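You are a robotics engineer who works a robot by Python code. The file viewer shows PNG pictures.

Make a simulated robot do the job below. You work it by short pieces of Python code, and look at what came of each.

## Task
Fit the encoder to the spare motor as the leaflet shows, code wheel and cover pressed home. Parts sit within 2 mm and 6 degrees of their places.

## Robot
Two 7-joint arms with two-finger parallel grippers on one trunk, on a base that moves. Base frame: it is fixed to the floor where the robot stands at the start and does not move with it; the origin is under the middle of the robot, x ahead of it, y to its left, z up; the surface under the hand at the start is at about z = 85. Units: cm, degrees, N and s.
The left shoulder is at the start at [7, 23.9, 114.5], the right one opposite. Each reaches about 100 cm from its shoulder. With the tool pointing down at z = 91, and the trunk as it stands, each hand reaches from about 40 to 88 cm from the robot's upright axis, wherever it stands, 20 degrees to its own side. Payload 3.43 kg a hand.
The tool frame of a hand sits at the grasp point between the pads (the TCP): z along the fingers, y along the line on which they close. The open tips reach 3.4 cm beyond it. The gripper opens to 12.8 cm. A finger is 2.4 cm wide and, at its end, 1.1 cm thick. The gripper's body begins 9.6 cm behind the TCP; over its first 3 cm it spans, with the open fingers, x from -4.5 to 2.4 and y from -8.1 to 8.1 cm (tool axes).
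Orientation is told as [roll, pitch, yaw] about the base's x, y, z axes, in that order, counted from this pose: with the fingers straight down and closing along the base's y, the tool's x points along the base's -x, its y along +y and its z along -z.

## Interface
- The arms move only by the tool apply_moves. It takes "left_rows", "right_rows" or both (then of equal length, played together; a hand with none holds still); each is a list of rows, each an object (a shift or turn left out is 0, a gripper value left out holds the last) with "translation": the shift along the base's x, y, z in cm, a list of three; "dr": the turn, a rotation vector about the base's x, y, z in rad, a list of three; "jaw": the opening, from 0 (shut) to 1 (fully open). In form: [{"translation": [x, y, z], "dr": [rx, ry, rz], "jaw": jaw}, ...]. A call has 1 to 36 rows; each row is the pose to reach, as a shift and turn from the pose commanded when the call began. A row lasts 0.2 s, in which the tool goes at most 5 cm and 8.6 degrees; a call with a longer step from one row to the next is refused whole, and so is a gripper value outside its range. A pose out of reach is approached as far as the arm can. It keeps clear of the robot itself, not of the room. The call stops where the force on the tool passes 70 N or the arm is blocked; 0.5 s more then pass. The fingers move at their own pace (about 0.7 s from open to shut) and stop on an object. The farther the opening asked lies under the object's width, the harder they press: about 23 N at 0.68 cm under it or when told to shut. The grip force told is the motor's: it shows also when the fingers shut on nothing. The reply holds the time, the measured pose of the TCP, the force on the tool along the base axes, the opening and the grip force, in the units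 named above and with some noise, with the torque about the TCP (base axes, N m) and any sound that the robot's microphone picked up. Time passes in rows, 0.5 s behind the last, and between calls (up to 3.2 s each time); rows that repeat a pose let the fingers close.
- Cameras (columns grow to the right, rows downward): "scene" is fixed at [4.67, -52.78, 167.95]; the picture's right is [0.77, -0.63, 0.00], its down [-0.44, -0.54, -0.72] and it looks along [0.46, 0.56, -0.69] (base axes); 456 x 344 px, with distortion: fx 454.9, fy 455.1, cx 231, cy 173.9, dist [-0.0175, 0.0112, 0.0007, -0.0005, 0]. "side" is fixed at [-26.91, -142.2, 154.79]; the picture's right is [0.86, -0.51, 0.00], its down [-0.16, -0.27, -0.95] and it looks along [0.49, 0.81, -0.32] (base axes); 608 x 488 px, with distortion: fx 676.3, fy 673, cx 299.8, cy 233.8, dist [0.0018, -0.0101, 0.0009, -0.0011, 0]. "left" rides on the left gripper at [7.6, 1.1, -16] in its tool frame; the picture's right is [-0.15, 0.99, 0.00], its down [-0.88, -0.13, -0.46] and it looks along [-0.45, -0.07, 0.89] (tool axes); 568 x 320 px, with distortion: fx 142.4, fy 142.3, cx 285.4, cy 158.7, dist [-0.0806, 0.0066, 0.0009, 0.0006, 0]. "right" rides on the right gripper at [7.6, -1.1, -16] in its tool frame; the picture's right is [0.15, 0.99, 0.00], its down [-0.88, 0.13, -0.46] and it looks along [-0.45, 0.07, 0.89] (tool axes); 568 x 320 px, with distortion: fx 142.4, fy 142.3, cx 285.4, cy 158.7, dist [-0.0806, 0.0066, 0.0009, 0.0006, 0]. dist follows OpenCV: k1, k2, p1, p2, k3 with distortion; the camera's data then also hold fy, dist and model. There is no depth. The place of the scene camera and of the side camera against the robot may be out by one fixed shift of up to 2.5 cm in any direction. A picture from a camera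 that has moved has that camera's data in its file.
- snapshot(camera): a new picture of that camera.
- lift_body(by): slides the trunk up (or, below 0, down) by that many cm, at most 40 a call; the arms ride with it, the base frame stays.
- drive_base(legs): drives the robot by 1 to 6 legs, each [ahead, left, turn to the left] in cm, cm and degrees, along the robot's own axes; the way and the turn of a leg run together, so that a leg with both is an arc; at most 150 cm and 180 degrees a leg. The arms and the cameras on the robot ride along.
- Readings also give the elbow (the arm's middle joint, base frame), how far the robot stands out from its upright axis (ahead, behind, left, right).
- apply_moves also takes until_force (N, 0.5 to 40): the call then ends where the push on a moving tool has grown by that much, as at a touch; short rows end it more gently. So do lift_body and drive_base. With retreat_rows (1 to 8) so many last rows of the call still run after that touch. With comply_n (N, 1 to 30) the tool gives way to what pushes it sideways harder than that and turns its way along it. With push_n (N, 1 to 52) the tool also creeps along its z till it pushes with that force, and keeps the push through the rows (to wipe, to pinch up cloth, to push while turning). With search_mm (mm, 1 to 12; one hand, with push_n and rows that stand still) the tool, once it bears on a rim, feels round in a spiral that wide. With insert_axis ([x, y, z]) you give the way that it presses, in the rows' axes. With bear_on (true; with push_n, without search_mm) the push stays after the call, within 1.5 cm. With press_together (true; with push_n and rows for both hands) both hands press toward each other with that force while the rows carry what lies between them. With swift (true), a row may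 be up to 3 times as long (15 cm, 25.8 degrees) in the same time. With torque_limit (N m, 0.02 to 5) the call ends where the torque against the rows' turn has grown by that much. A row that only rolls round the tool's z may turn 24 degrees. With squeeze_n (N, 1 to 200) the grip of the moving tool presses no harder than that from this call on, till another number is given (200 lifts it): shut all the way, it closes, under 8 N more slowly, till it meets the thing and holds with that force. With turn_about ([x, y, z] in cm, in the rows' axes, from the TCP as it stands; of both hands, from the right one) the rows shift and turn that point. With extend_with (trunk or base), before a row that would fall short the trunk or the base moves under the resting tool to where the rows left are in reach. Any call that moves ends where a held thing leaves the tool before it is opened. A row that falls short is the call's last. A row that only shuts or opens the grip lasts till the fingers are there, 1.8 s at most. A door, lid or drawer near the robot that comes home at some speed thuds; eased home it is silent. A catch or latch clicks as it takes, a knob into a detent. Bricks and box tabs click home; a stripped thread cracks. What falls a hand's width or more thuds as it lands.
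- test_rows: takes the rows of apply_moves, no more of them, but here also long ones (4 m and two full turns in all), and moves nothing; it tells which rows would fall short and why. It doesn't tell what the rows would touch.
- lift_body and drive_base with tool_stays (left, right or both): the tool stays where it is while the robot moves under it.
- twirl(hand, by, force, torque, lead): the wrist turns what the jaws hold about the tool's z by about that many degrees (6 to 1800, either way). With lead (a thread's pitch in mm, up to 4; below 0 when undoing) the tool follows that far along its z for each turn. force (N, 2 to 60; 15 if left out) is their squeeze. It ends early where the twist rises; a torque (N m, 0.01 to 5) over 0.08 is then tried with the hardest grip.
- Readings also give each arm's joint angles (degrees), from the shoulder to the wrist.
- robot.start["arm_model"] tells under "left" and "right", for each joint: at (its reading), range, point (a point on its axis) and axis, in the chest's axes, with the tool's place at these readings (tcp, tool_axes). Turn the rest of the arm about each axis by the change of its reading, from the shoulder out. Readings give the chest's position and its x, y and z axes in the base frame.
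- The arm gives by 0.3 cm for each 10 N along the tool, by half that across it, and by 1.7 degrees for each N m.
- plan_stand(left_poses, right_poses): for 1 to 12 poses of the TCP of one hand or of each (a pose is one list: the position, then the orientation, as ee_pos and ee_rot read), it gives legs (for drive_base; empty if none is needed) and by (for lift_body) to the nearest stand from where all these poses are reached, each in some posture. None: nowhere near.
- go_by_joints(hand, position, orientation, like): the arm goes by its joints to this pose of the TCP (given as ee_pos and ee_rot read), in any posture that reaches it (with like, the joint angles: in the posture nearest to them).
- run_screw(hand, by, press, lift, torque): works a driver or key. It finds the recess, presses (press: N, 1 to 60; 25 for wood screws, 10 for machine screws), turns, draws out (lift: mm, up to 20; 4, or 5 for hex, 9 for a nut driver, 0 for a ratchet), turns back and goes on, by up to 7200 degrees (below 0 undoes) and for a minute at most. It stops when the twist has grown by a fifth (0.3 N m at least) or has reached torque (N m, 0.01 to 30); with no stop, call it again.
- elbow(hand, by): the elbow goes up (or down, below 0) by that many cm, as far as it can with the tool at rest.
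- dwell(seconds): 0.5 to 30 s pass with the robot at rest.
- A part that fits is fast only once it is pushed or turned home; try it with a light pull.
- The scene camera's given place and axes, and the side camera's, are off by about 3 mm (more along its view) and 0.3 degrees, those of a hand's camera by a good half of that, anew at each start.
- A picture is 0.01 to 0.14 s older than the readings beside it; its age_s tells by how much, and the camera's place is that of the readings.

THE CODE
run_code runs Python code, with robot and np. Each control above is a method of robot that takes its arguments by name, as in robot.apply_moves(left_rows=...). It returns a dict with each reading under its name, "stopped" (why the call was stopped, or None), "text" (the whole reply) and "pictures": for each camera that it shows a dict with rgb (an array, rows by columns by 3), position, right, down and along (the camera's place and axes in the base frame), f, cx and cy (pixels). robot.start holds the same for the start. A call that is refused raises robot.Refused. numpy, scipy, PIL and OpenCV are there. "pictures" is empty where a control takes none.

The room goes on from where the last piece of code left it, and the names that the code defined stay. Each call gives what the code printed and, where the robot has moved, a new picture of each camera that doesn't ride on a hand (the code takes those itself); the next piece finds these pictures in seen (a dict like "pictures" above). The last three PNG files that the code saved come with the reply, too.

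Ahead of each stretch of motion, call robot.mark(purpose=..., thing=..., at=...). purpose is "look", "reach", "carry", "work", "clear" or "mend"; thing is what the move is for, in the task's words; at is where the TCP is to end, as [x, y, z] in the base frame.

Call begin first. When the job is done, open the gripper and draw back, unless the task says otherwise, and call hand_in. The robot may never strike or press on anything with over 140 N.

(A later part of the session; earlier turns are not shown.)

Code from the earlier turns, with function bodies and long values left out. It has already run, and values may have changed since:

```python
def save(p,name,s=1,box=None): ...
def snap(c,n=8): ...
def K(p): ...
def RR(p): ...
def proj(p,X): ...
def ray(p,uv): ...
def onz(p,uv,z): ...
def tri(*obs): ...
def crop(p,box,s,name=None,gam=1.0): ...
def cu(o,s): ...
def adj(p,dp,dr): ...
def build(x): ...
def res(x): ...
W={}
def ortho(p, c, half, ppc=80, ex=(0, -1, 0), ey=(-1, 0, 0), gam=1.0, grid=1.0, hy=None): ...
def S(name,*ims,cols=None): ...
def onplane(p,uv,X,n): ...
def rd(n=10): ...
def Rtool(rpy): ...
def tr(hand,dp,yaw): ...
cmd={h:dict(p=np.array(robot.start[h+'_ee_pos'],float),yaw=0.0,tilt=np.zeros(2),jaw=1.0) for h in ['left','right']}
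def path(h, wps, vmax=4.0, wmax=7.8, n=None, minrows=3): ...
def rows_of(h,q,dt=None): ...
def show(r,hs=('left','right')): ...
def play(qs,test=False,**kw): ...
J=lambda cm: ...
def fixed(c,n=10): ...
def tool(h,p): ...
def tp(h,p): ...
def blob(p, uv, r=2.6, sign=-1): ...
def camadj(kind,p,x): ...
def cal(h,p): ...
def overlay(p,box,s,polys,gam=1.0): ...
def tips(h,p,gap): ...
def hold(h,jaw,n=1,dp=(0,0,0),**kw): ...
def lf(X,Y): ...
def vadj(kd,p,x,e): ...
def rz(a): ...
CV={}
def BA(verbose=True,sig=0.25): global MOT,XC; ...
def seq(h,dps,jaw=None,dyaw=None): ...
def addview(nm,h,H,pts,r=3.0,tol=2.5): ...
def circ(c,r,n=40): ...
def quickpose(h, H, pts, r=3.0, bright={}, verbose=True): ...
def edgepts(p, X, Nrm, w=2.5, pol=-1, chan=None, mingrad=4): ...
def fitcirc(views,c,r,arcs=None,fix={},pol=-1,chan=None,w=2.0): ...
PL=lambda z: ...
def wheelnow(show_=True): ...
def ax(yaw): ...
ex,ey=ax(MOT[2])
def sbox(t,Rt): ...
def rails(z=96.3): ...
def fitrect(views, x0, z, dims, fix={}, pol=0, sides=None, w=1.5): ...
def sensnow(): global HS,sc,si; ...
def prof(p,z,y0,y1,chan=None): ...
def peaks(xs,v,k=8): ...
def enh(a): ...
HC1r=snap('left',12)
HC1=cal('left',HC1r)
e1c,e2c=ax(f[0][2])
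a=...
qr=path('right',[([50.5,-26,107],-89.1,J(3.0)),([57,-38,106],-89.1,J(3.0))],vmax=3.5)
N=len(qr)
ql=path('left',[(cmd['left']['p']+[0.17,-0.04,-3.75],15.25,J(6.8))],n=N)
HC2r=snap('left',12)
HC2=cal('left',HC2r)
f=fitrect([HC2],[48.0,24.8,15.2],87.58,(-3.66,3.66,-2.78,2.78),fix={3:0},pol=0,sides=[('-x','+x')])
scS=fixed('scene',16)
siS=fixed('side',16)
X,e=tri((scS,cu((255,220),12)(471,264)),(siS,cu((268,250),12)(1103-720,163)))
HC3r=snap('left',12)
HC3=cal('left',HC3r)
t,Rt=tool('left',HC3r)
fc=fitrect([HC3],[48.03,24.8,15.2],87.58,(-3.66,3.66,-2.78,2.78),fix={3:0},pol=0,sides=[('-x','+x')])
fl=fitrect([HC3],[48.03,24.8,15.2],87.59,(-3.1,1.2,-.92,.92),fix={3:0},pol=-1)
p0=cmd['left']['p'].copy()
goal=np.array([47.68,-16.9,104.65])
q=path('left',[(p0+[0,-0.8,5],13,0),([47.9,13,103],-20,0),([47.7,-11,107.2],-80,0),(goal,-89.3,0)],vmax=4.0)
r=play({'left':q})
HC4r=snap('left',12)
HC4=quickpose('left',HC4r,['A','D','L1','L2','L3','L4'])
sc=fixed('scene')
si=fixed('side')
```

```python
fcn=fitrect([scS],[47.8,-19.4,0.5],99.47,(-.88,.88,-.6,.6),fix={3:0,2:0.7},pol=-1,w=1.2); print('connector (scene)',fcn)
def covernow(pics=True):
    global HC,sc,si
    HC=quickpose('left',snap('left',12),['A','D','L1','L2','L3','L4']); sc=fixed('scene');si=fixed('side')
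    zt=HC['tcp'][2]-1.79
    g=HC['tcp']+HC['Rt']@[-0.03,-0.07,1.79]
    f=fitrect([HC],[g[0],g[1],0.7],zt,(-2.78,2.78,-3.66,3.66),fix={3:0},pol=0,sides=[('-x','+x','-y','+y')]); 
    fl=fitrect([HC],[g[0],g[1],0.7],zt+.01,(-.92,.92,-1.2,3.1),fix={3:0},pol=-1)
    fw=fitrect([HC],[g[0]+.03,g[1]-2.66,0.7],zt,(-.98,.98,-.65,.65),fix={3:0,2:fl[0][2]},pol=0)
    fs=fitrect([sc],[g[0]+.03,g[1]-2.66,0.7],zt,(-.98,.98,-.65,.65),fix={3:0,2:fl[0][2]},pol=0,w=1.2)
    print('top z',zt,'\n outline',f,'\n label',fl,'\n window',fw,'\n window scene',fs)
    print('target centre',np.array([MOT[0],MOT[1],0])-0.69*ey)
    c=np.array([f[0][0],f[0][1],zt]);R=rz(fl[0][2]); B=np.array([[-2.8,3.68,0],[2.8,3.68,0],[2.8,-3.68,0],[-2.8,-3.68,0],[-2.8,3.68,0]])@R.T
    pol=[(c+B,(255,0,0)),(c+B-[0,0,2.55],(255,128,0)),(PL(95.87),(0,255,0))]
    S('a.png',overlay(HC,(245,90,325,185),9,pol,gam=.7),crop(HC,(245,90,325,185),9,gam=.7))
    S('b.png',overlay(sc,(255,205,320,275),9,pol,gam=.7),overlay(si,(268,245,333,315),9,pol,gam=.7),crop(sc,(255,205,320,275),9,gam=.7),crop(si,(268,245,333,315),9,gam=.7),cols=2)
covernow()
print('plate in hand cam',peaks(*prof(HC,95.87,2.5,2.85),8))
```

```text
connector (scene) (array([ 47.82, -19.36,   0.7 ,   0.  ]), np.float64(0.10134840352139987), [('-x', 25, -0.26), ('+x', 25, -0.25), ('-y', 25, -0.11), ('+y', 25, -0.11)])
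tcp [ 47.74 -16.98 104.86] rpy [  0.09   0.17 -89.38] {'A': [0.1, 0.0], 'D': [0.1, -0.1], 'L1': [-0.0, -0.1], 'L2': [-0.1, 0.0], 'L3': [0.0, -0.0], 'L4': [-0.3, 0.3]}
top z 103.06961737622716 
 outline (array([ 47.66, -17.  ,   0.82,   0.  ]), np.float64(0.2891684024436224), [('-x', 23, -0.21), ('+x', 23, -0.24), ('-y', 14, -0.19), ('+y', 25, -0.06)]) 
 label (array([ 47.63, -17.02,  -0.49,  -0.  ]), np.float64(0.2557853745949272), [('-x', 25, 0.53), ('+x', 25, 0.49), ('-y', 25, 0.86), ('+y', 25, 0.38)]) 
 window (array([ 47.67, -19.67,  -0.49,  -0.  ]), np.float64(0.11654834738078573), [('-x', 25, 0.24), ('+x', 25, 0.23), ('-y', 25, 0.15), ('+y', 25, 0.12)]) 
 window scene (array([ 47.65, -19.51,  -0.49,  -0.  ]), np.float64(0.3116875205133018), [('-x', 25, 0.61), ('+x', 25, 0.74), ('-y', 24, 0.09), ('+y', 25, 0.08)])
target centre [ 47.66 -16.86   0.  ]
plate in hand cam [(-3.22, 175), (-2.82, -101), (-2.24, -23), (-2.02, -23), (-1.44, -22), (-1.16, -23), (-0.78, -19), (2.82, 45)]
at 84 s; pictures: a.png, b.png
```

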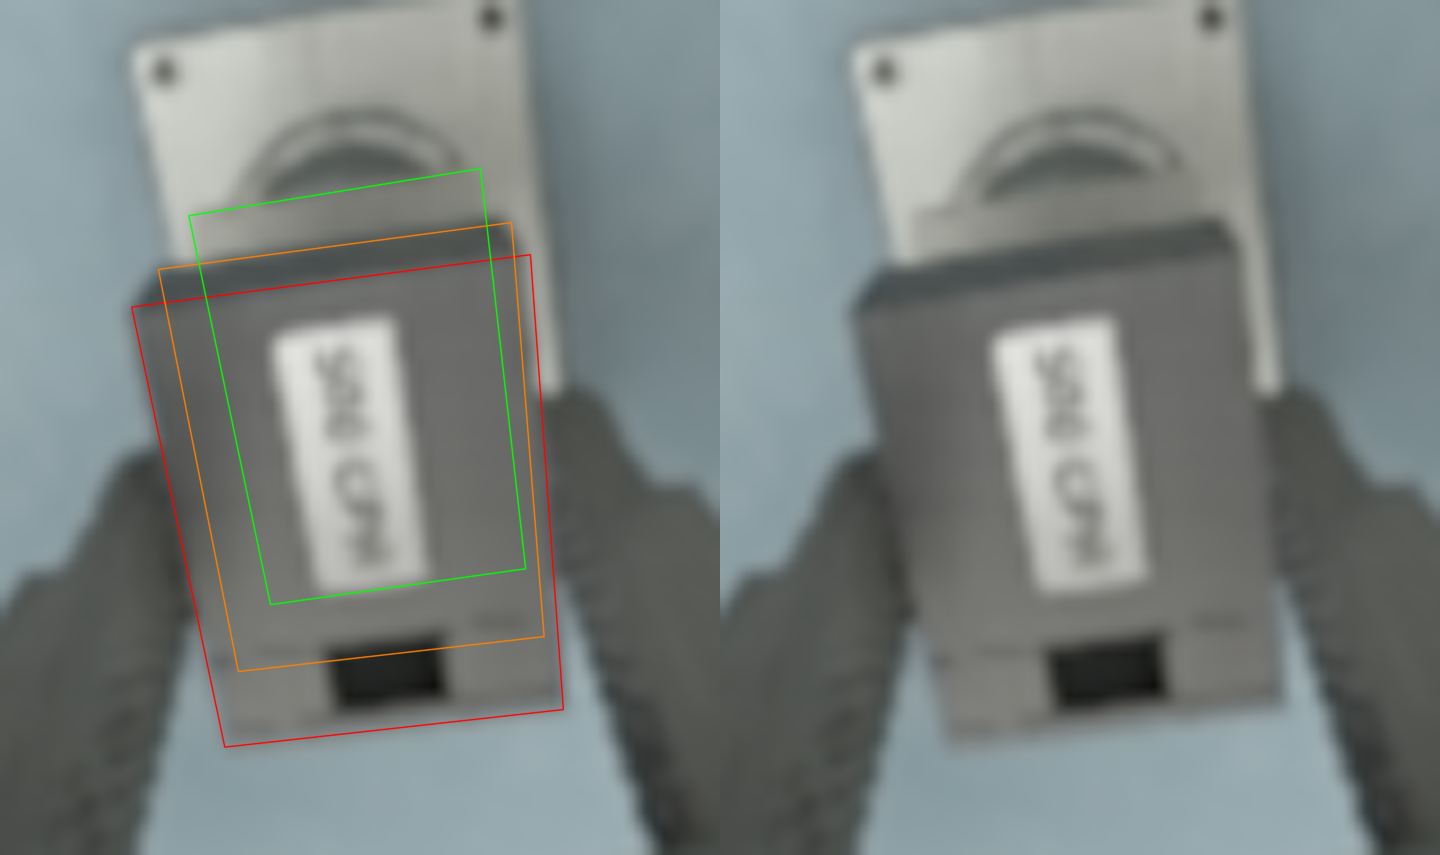

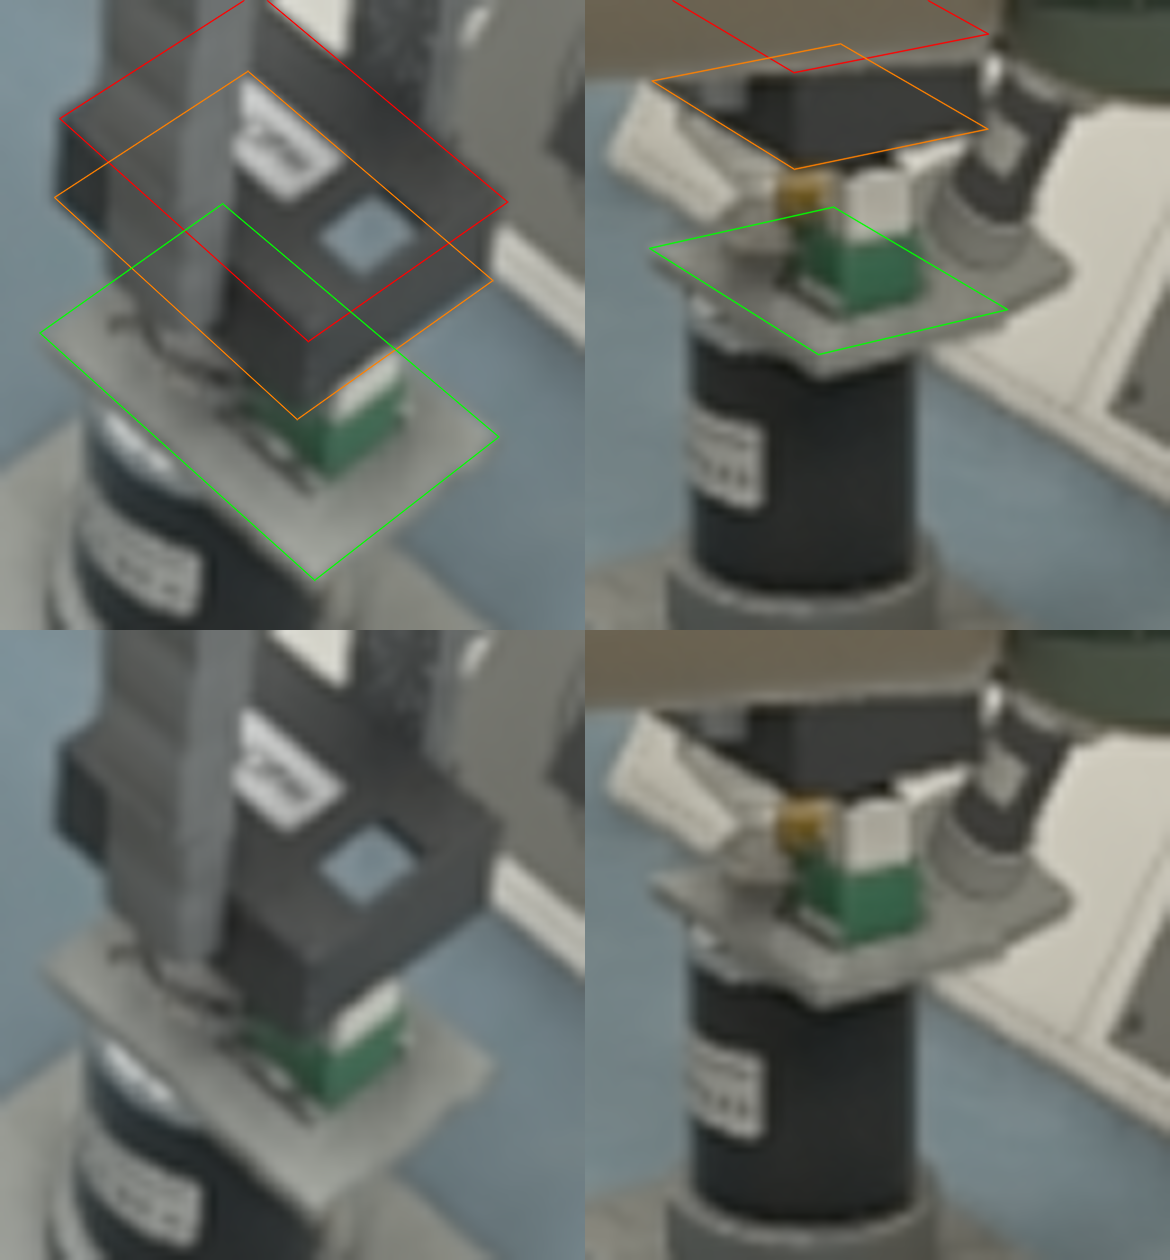

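```python
zs=[-0.3,-0.7,-1.1,-1.55,-2.0,-2.45,-2.8,-3.0]
r=play({'left':seq('left',[[0.03*min(1,(i+1)/2),0.15*min(1,(i+1)/2),z] for i,z in enumerate(zs)])},until_force=5)
covernow()
zt=HC['tcp'][2]-1.79
S('c.png',ortho(HC,[47.7,-19.45,zt],2,150,ex,-ey,grid=.5,gam=.7),ortho(sc,[47.8,-19.38,zt],2,150,ex,-ey,grid=.5,gam=.7))
```

```text
stopped: stopped in row 8 (left hand): the force on the tool changed by as much as was asked; the commanded pose now lies on the row's line, as far along as the tool got clock 86.5
left pos [47.71, -16.84, 102.39] rot [-0.2, -0.2, -89.4] cmd [ 47.71 -16.84 102.39] -89.3 F [0.3, -0.1, 0.8] T [-0.05, -0.1, 0.01] gap 5.54 grip 22.7 j [103.3, -4.5, -86.7, 92.2, 103.2, -91.3, 7.9]
  > left joints allow a turn about the tool's z of: [180.0, -190.0]
  > stopped in row 8 (left hand): the force on the tool changed by as much as was asked; the commanded pose now lies on the row's line, as far along as the tool got
tcp [ 47.72 -16.81 102.35] rpy [  0.21  -0.13 -89.36] {'A': [0.1, -0.0], 'D': [0.0, 0.1], 'L1': [0.0, -0.1], 'L2': [-0.0, -0.1], 'L3': [0.1, -0.0], 'L4': [-0.2, 0.2]}
top z 100.56141310040161 
 outline (array([ 47.65, -16.84,   0.83,   0.  ]), np.float64(0.30646267674664174), [('-x', 23, -0.25), ('+x', 23, -0.26), ('-y', 15, -0.33), ('+y', 25, -0.1)]) 
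 label (array([ 47.66, -16.86,   1.86,  -0.  ]), np.float64(0.25415057497655325), [('-x', 25, 0.53), ('+x', 25, 0.5), ('-y', 25, 0.85), ('+y', 25, 0.34)]) 
 window (array([ 47.68, -19.51,   1.86,  -0.  ]), np.float64(0.17409819316514785), [('-x', 25, -0.01), ('+x', 25, 0.03), ('-y', 25, 0.13), ('+y', 25, 0.14)]) 
 window scene (array([ 47.74, -19.32,   1.86,  -0.  ]), np.float64(0.2896006072722017), [('-x', 24, 0.74), ('+x', 25, 0.61), ('-y', 25, 0.38), ('+y', 24, 0.22)])
target centre [ 47.66 -16.86   0.  ]
at 86 s; pictures: scene, side, a.png, b.png, c.png
```

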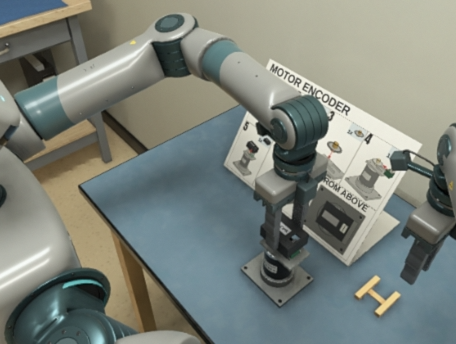

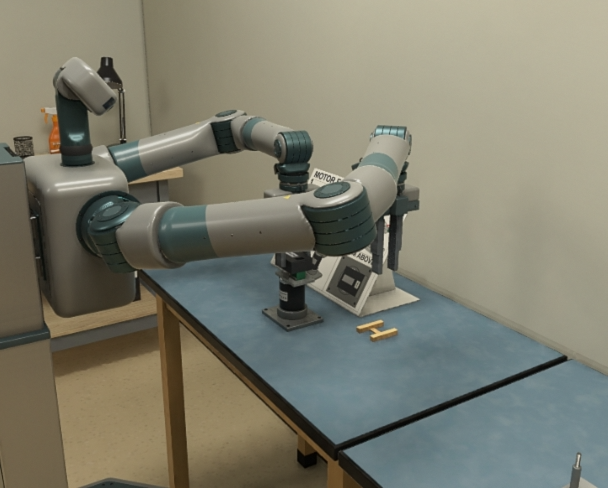

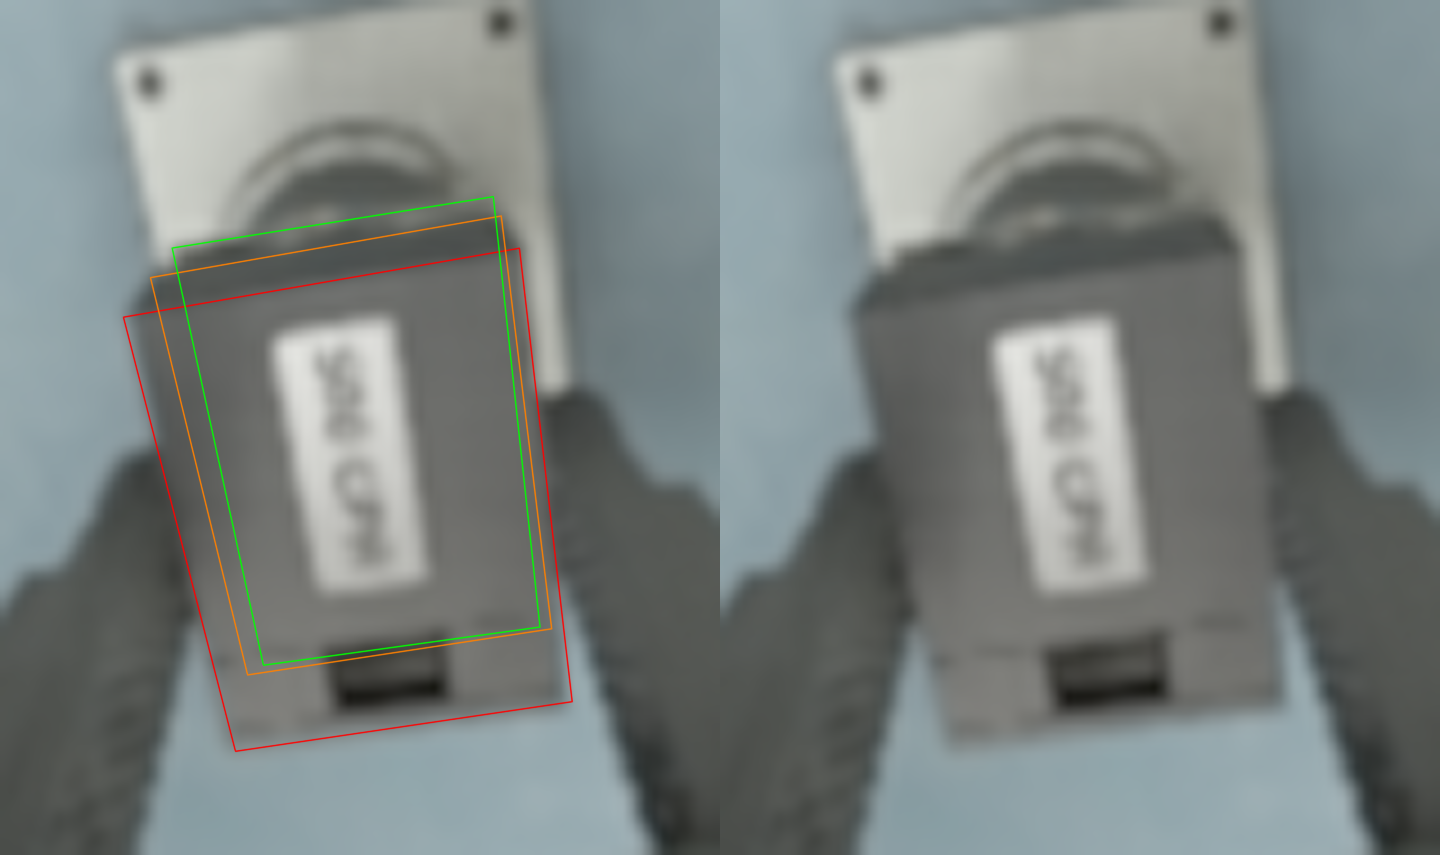

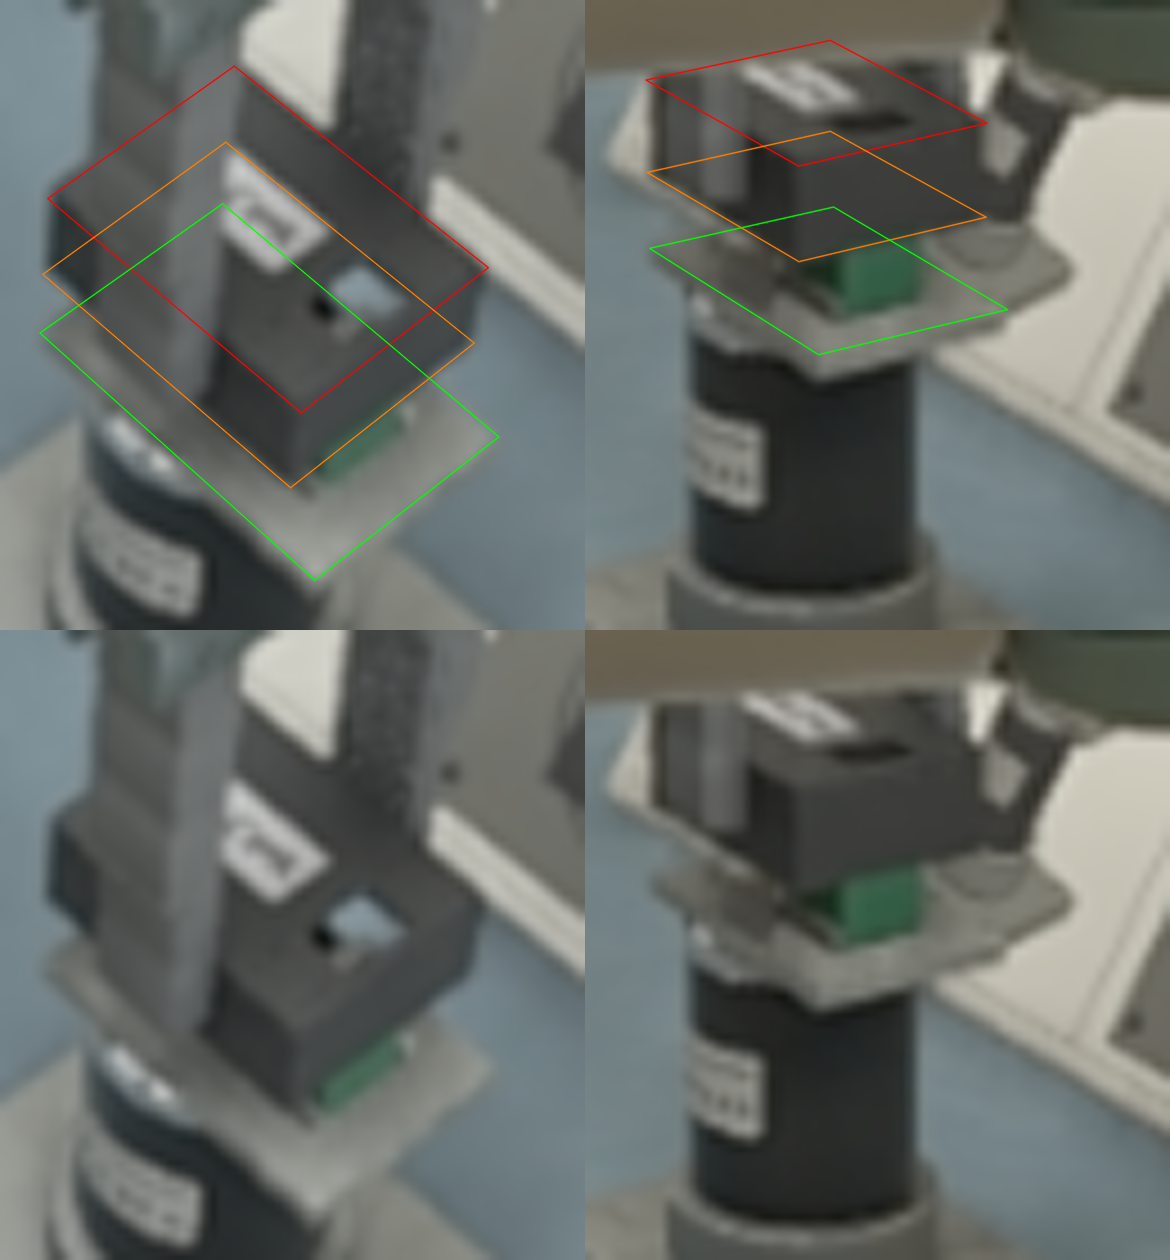

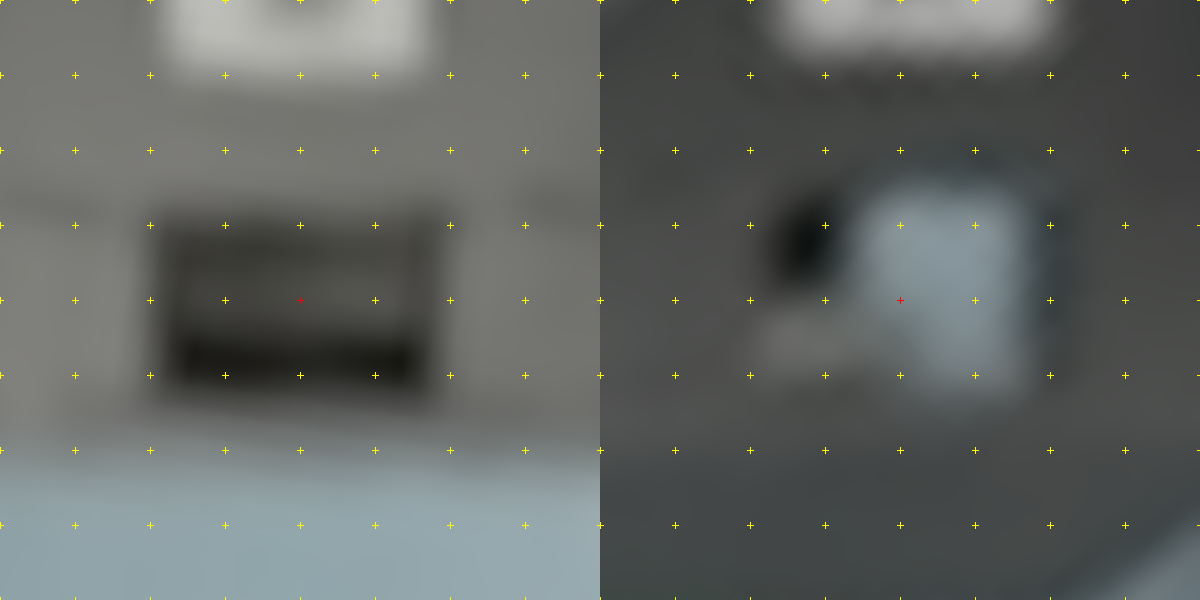

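```python
robot.mark(purpose='work',thing='encoder cover',at=[47.66,-16.93,100.2])
zs=[0.0,-0.12,-0.28,-0.44,-0.6,-0.76,-0.92,-1.08,-1.24,-1.4,-1.56]
r=play({'left':seq('left',[[-0.05,-0.13,z] for z in zs])},until_force=5)
covernow()
zt=HC['tcp'][2]-1.79
S('c.png',ortho(HC,[47.7,-19.45,zt],2,150,ex,-ey,grid=.5,gam=.7),ortho(sc,[47.8,-19.38,zt],2,150,ex,-ey,grid=.5,gam=.7))
```

```text
stopped: stopped in row 5 (left hand): the force on the tool changed by as much as was asked; the commanded pose now lies on the row's line, as far along as the tool got clock 88.0
left pos [47.49, -17.0, 102.39] rot [0.0, -0.4, -89.4] cmd [ 47.49 -17.   102.39] -89.3 F [-0.2, -0.3, -0.1] T [0.01, -0.02, 0.01] gap 5.54 grip 23.2 j [103.2, -4.6, -86.6, 92.2, 103.0, -91.3, 8.0]
  > left joints allow a turn about the tool's z of: [180.0, -190.0]
  > stopped in row 5 (left hand): the force on the tool changed by as much as was asked; the commanded pose now lies on the row's line, as far along as the tool got
tcp [ 47.7  -16.87 102.29] rpy [  0.23  -0.29 -89.38] {'A': [0.1, 0.0], 'D': [-0.0, -0.0], 'L1': [-0.0, -0.0], 'L2': [-0.1, -0.0], 'L3': [0.1, -0.0], 'L4': [-0.0, 0.1]}
top z 100.49857805344965 
 outline (array([ 47.63, -16.91,   0.79,   0.  ]), np.float64(0.3040288259031238), [('-x', 23, -0.26), ('+x', 23, -0.25), ('-y', 15, -0.32), ('+y', 25, -0.1)]) 
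 label (array([ 47.61, -16.92,   0.11,  -0.  ]), np.float64(0.22391884663885422), [('-x', 25, 0.54), ('+x', 25, 0.51), ('-y', 25, 0.82), ('+y', 25, 0.36)]) 
 window (array([ 47.65, -19.55,   0.11,   0.  ]), np.float64(0.26159081756797425), [('-x', 25, -0.09), ('+x', 25, -0.13), ('-y', 25, 0.06), ('+y', 25, 0.05)]) 
 window scene (array([ 47.68, -19.42,   0.11,  -0.  ]), np.float64(0.34966111524641974), [('-x', 23, 0.76), ('+x', 25, 0.5), ('-y', 11, -0.02), ('+y', 23, 0.01)])
target centre [ 47.66 -16.86   0.  ]
at 88 s; pictures: scene, side, a.png, b.png, c.png
```

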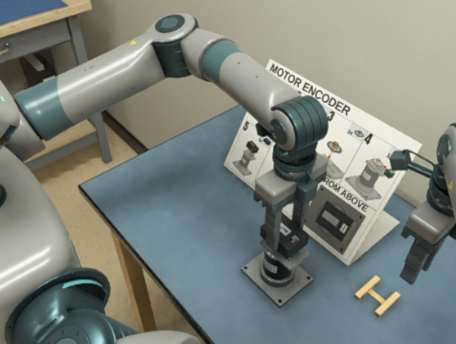

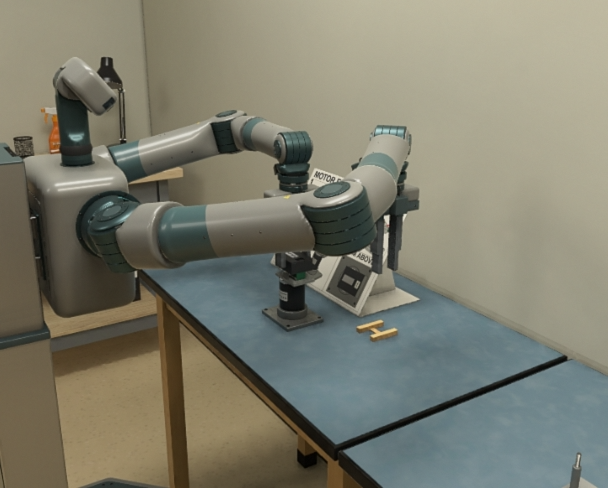

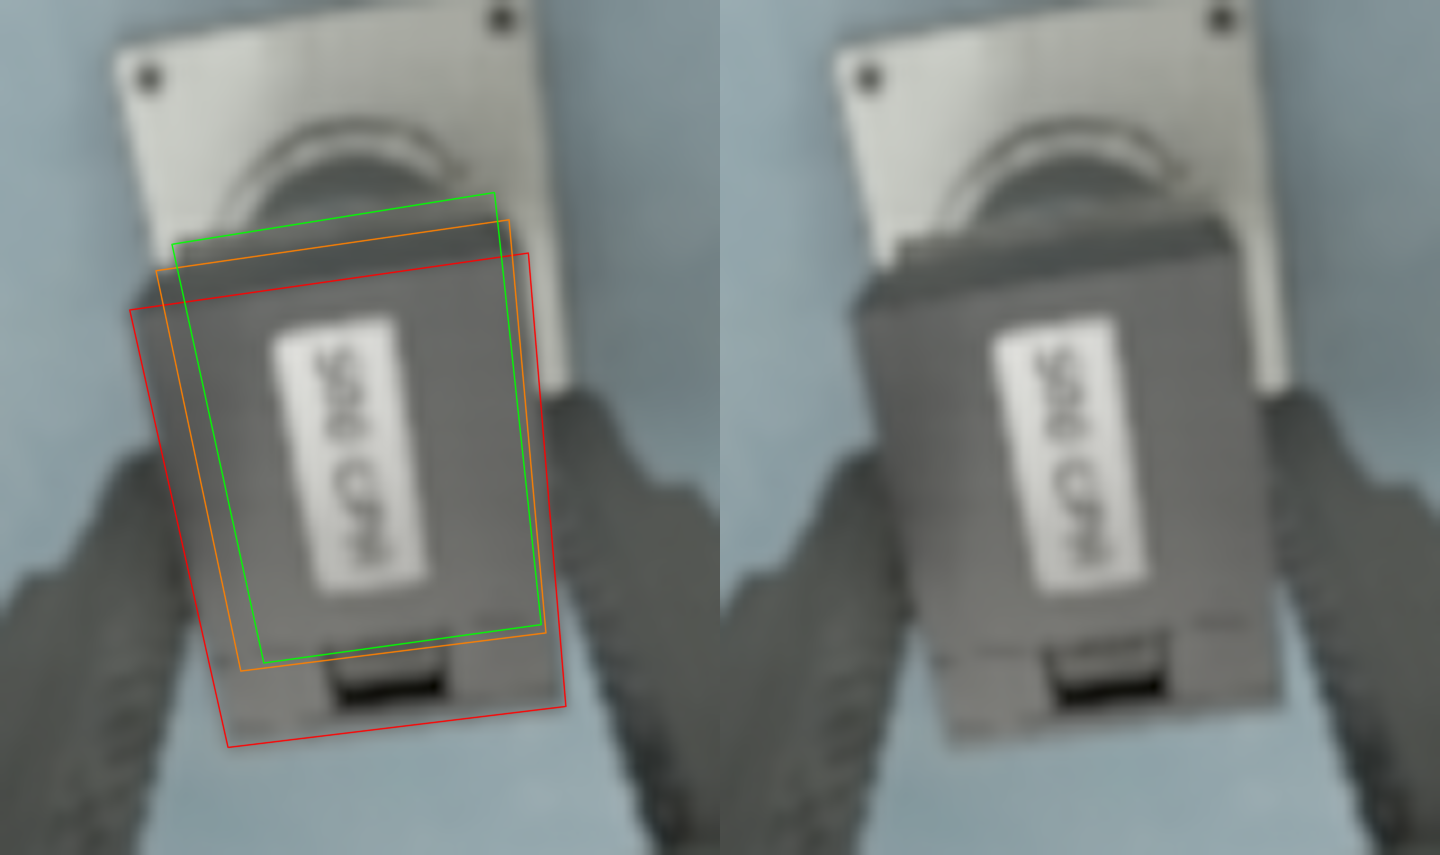

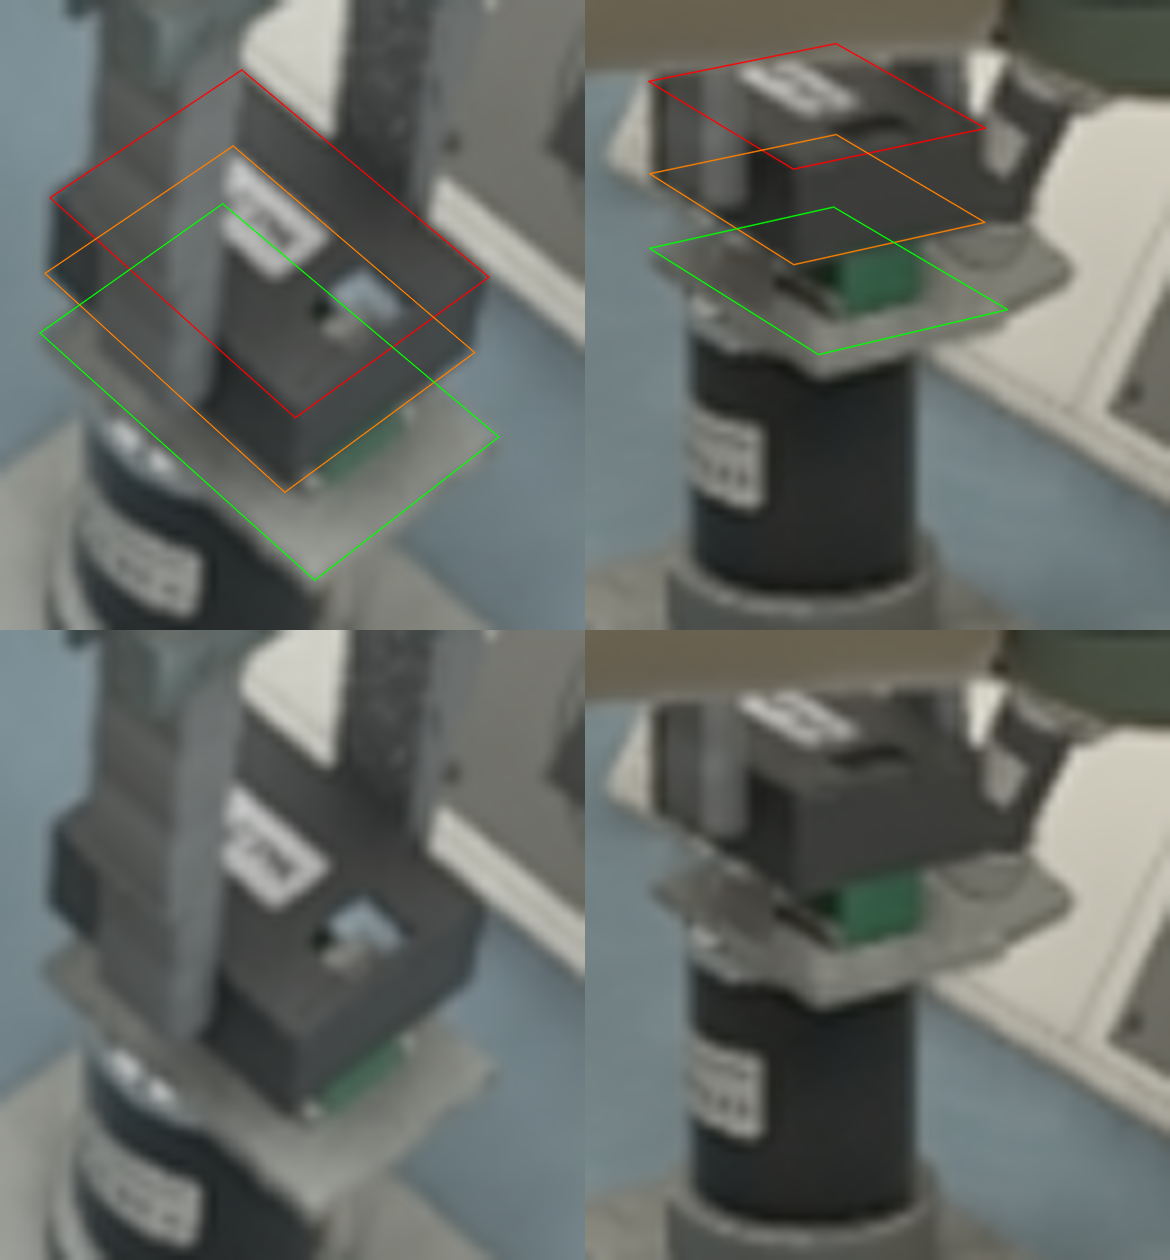

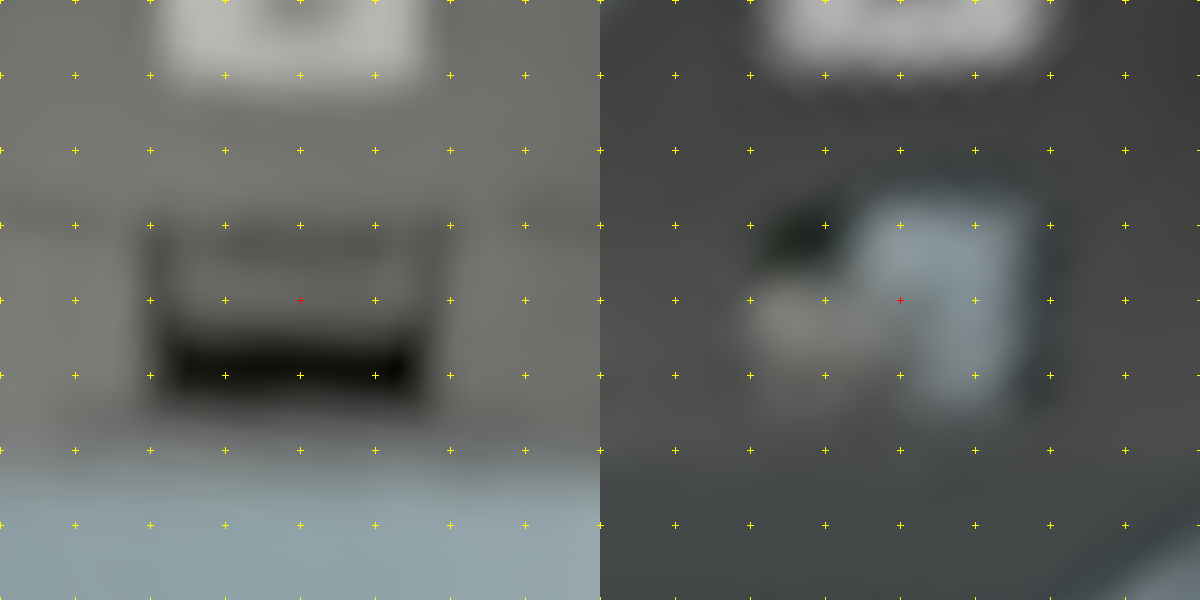

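```python
sc=fixed('scene',30);si=fixed('side',30)
def en(a,lo=10,g=2.0): return np.clip((a.astype(np.float32)-lo)*g,0,255).astype(np.uint8)
def box(c,hx,hy,z0,z1,yaw,col):
    B=np.array([[-hx,hy,0],[hx,hy,0],[hx,-hy,0],[-hx,-hy,0],[-hx,hy,0]])@rz(yaw).T
    return [(np.array([c[0],c[1],z])+B,col) for z in (z0,z1)]
def ov(p,bx,s,pol,lo=10,g=2.0):
    q=dict(p); q['rgb']=np.clip((p['rgb']-lo)*g,0,255); return overlay(q,bx,s,pol)
pol=box((47.80,-19.38),.88,.6,99.5,99.5,.7,(255,0,0))+box((47.65,-19.55),1.0,.67,100.5,100.5,.7,(0,255,255))
S('a.png',ov(si,(283,248,318,285),18,pol),ov(si,(283,248,318,285),18,[]),ov(siS,(283,248,318,285),18,pol,0,1),cols=2)
S('b.png',ov(sc,(278,226,313,263),18,pol),ov(sc,(278,226,313,263),18,[]),ov(scS,(278,226,313,263),18,pol,0,1),cols=2)
HCx=dict(HC);HCx['rgb']=snap('left',30)['rgb']
pol2=box((47.70,-19.43),.88,.6,99.5,99.5,.7,(255,0,0))+box((47.65,-19.55),1.0,.67,100.5,100.5,.7,(0,255,255))
S('c.png',ov(HCx,(272,150,304,178),20,pol2,0,2),ov(HCx,(272,150,304,178),20,[],0,2))
```

```text
at 88 s; pictures: a.png, b.png, c.png
```

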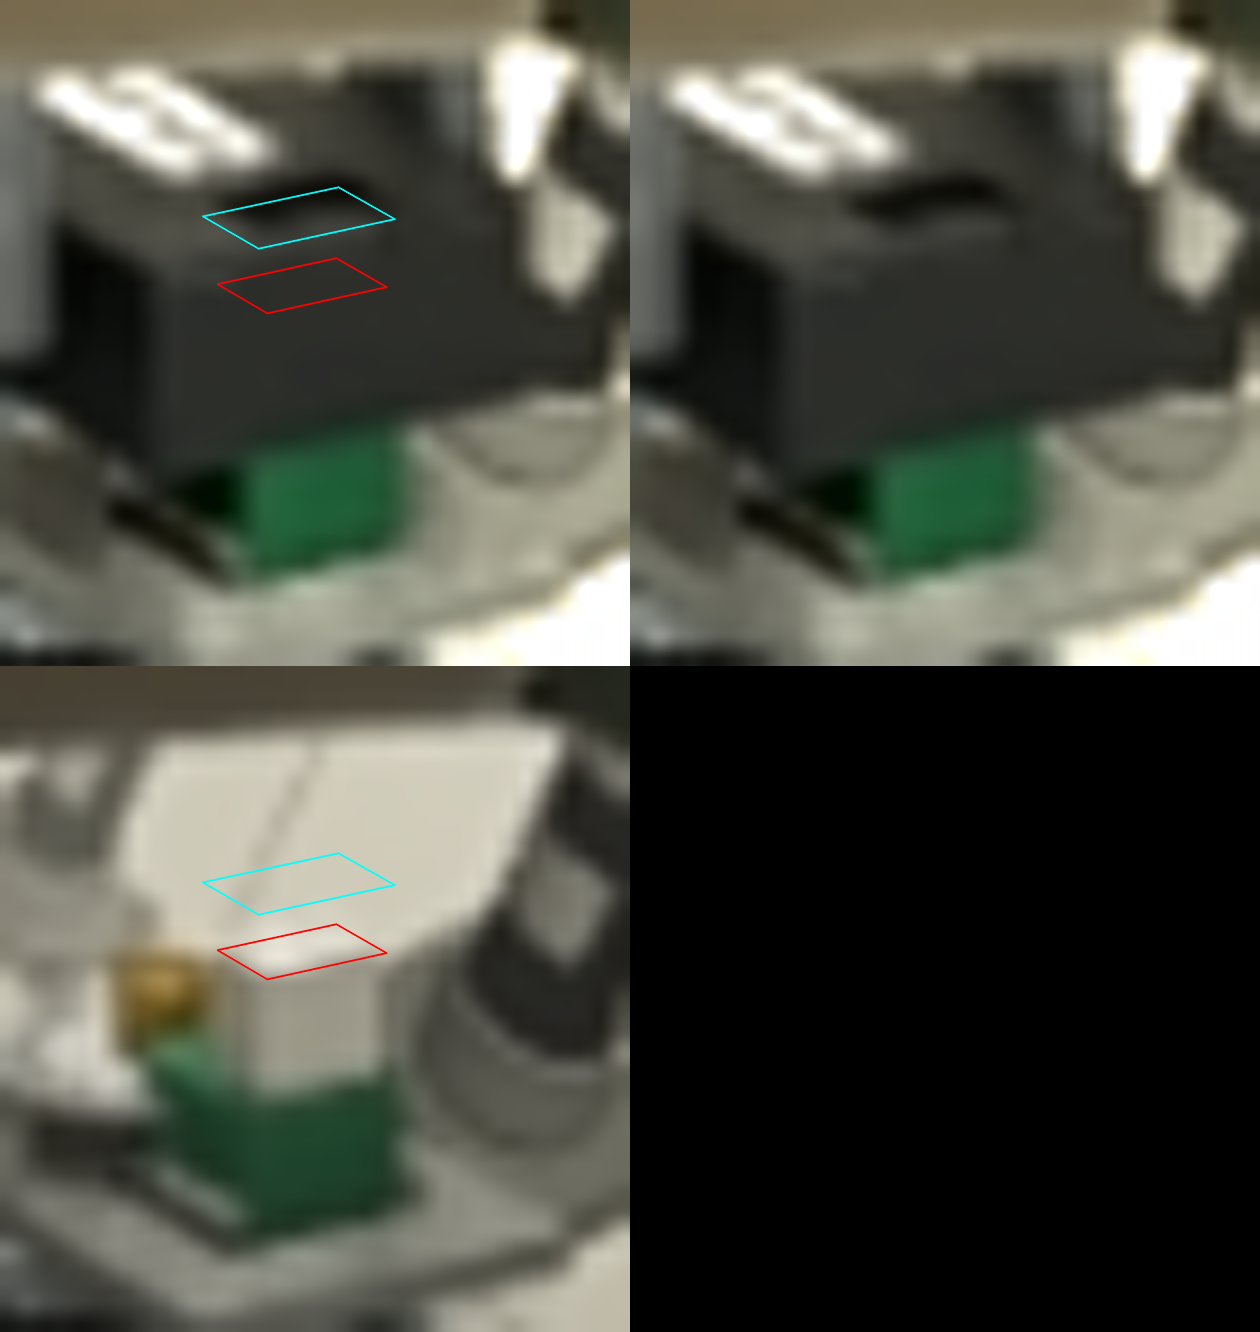

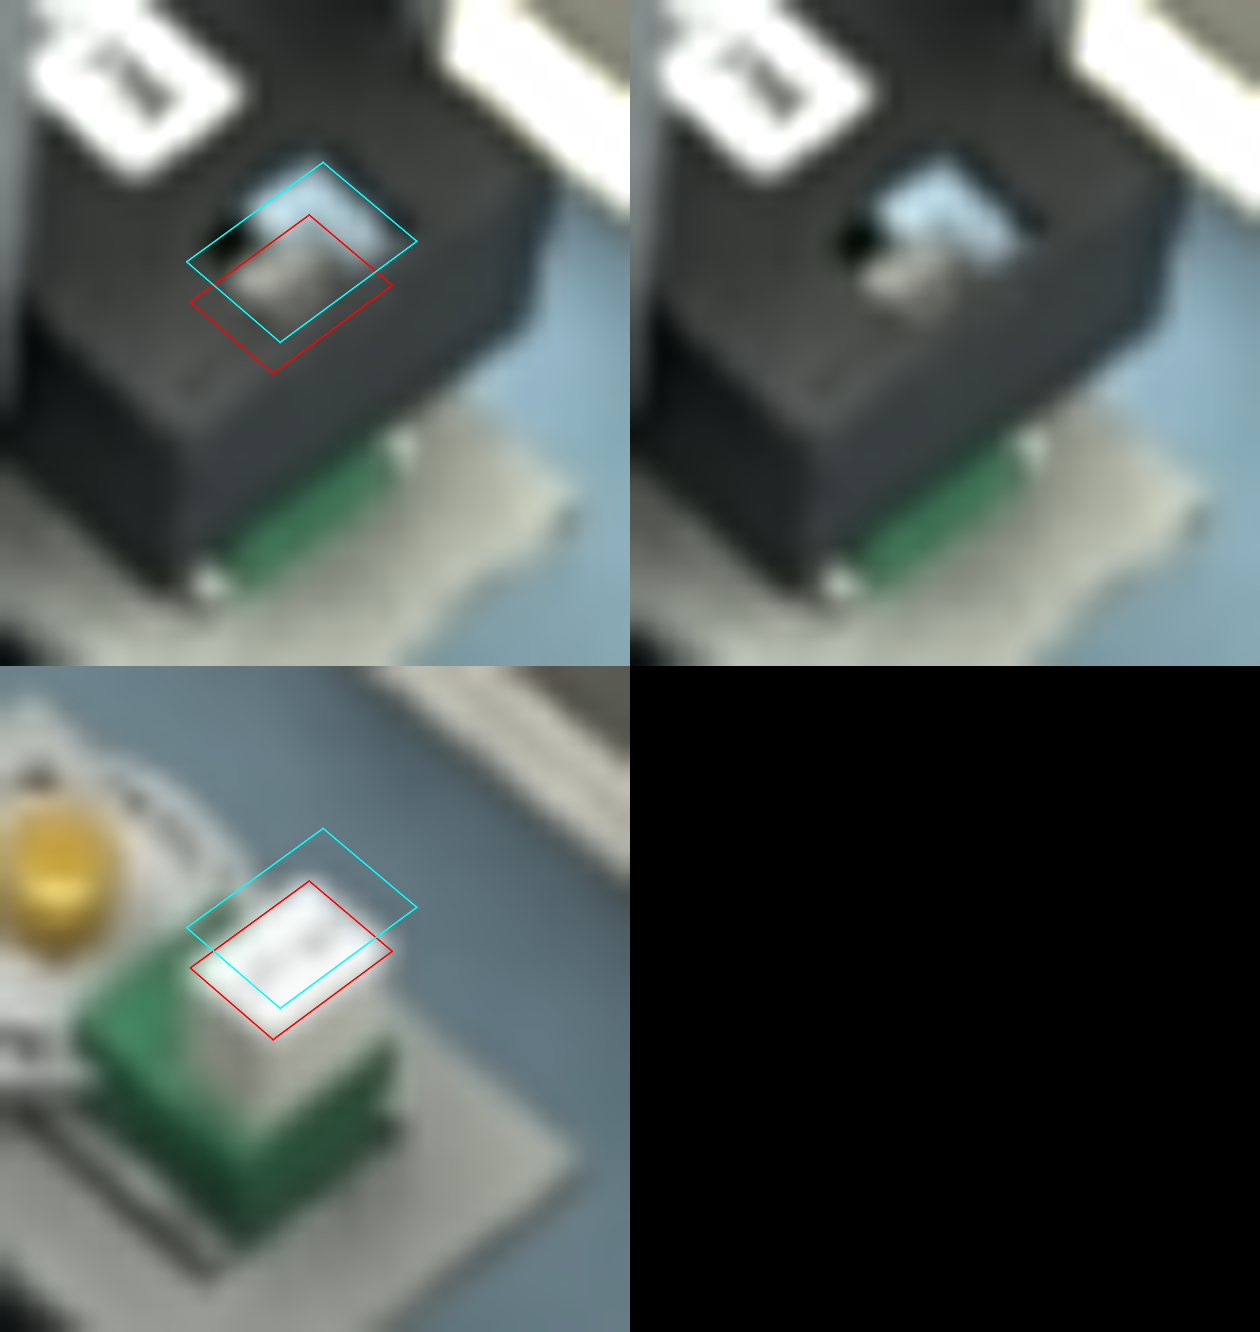

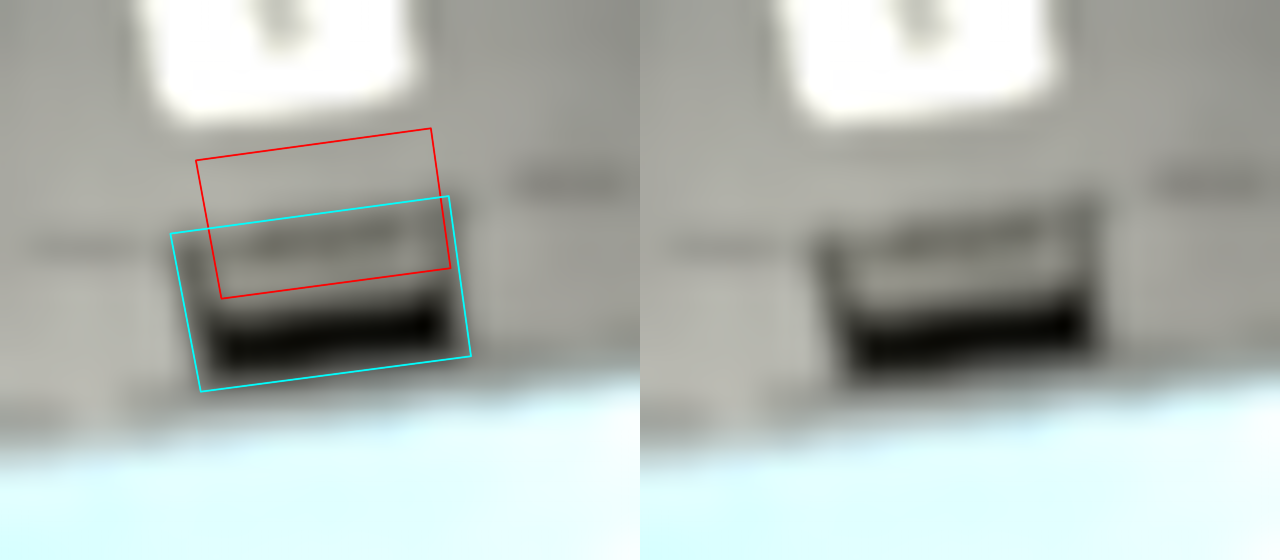

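```python
zs=[0.03,0.0,-0.12,-0.26,-0.4,-0.52,-0.62]
r=play({'left':seq('left',[[0.0,-0.17,z] for z in zs])},until_force=5)
covernow()
zt=HC['tcp'][2]-1.79
S('c.png',ortho(HC,[47.7,-19.45,zt],2,150,ex,-ey,grid=.5,gam=.7),ortho(sc,[47.8,-19.38,zt],2,150,ex,-ey,grid=.5,gam=.7))
```

```text
stopped: None clock 89.7
left pos [47.6, -16.9, 101.69] rot [0.0, -0.4, -89.4] cmd [ 47.49 -17.17 101.77] -89.3 F [-0.2, 0.7, 0.4] T [0.0, 0.0, 0.01] gap 5.54 grip 23.4 j [102.7, -4.7, -87.0, 92.4, 102.5, -90.9, 8.2]
  > left joints allow a turn about the tool's z of: [180.0, -190.0]
tcp [ 47.72 -16.9  101.72] rpy [  0.13  -0.26 -89.37] {'A': [0.0, -0.1], 'D': [0.0, -0.0], 'L1': [-0.0, -0.1], 'L2': [-0.1, 0.0], 'L3': [0.0, -0.1], 'L4': [0.0, 0.2]}
top z 99.9327702412786 
 outline (array([ 47.65, -16.93,   0.72,   0.  ]), np.float64(0.39393281588452367), [('-x', 22, -0.23), ('+x', 22, -0.21), ('-y', 18, -0.09), ('+y', 25, -0.06)]) 
 label (array([ 47.65, -16.95,   1.56,  -0.  ]), np.float64(0.23541558012524436), [('-x', 25, 0.53), ('+x', 25, 0.5), ('-y', 25, 0.82), ('+y', 25, 0.35)]) 
 window (array([ 47.63, -19.48,   1.56,  -0.  ]), np.float64(0.4251059909030629), [('-x', 21, 1.11), ('+x', 25, 0.39), ('-y', 23, 1.01), ('+y', 25, 0.42)]) 
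 window scene (array([ 47.64, -19.44,   1.56,  -0.  ]), np.float64(0.3140579179319656), [('-x', 25, 0.54), ('+x', 25, 0.41), ('-y', 25, 0.2), ('+y', 25, 0.58)])
target centre [ 47.66 -16.86   0.  ]
at 90 s; pictures: scene, side, a.png, b.png, c.png
```

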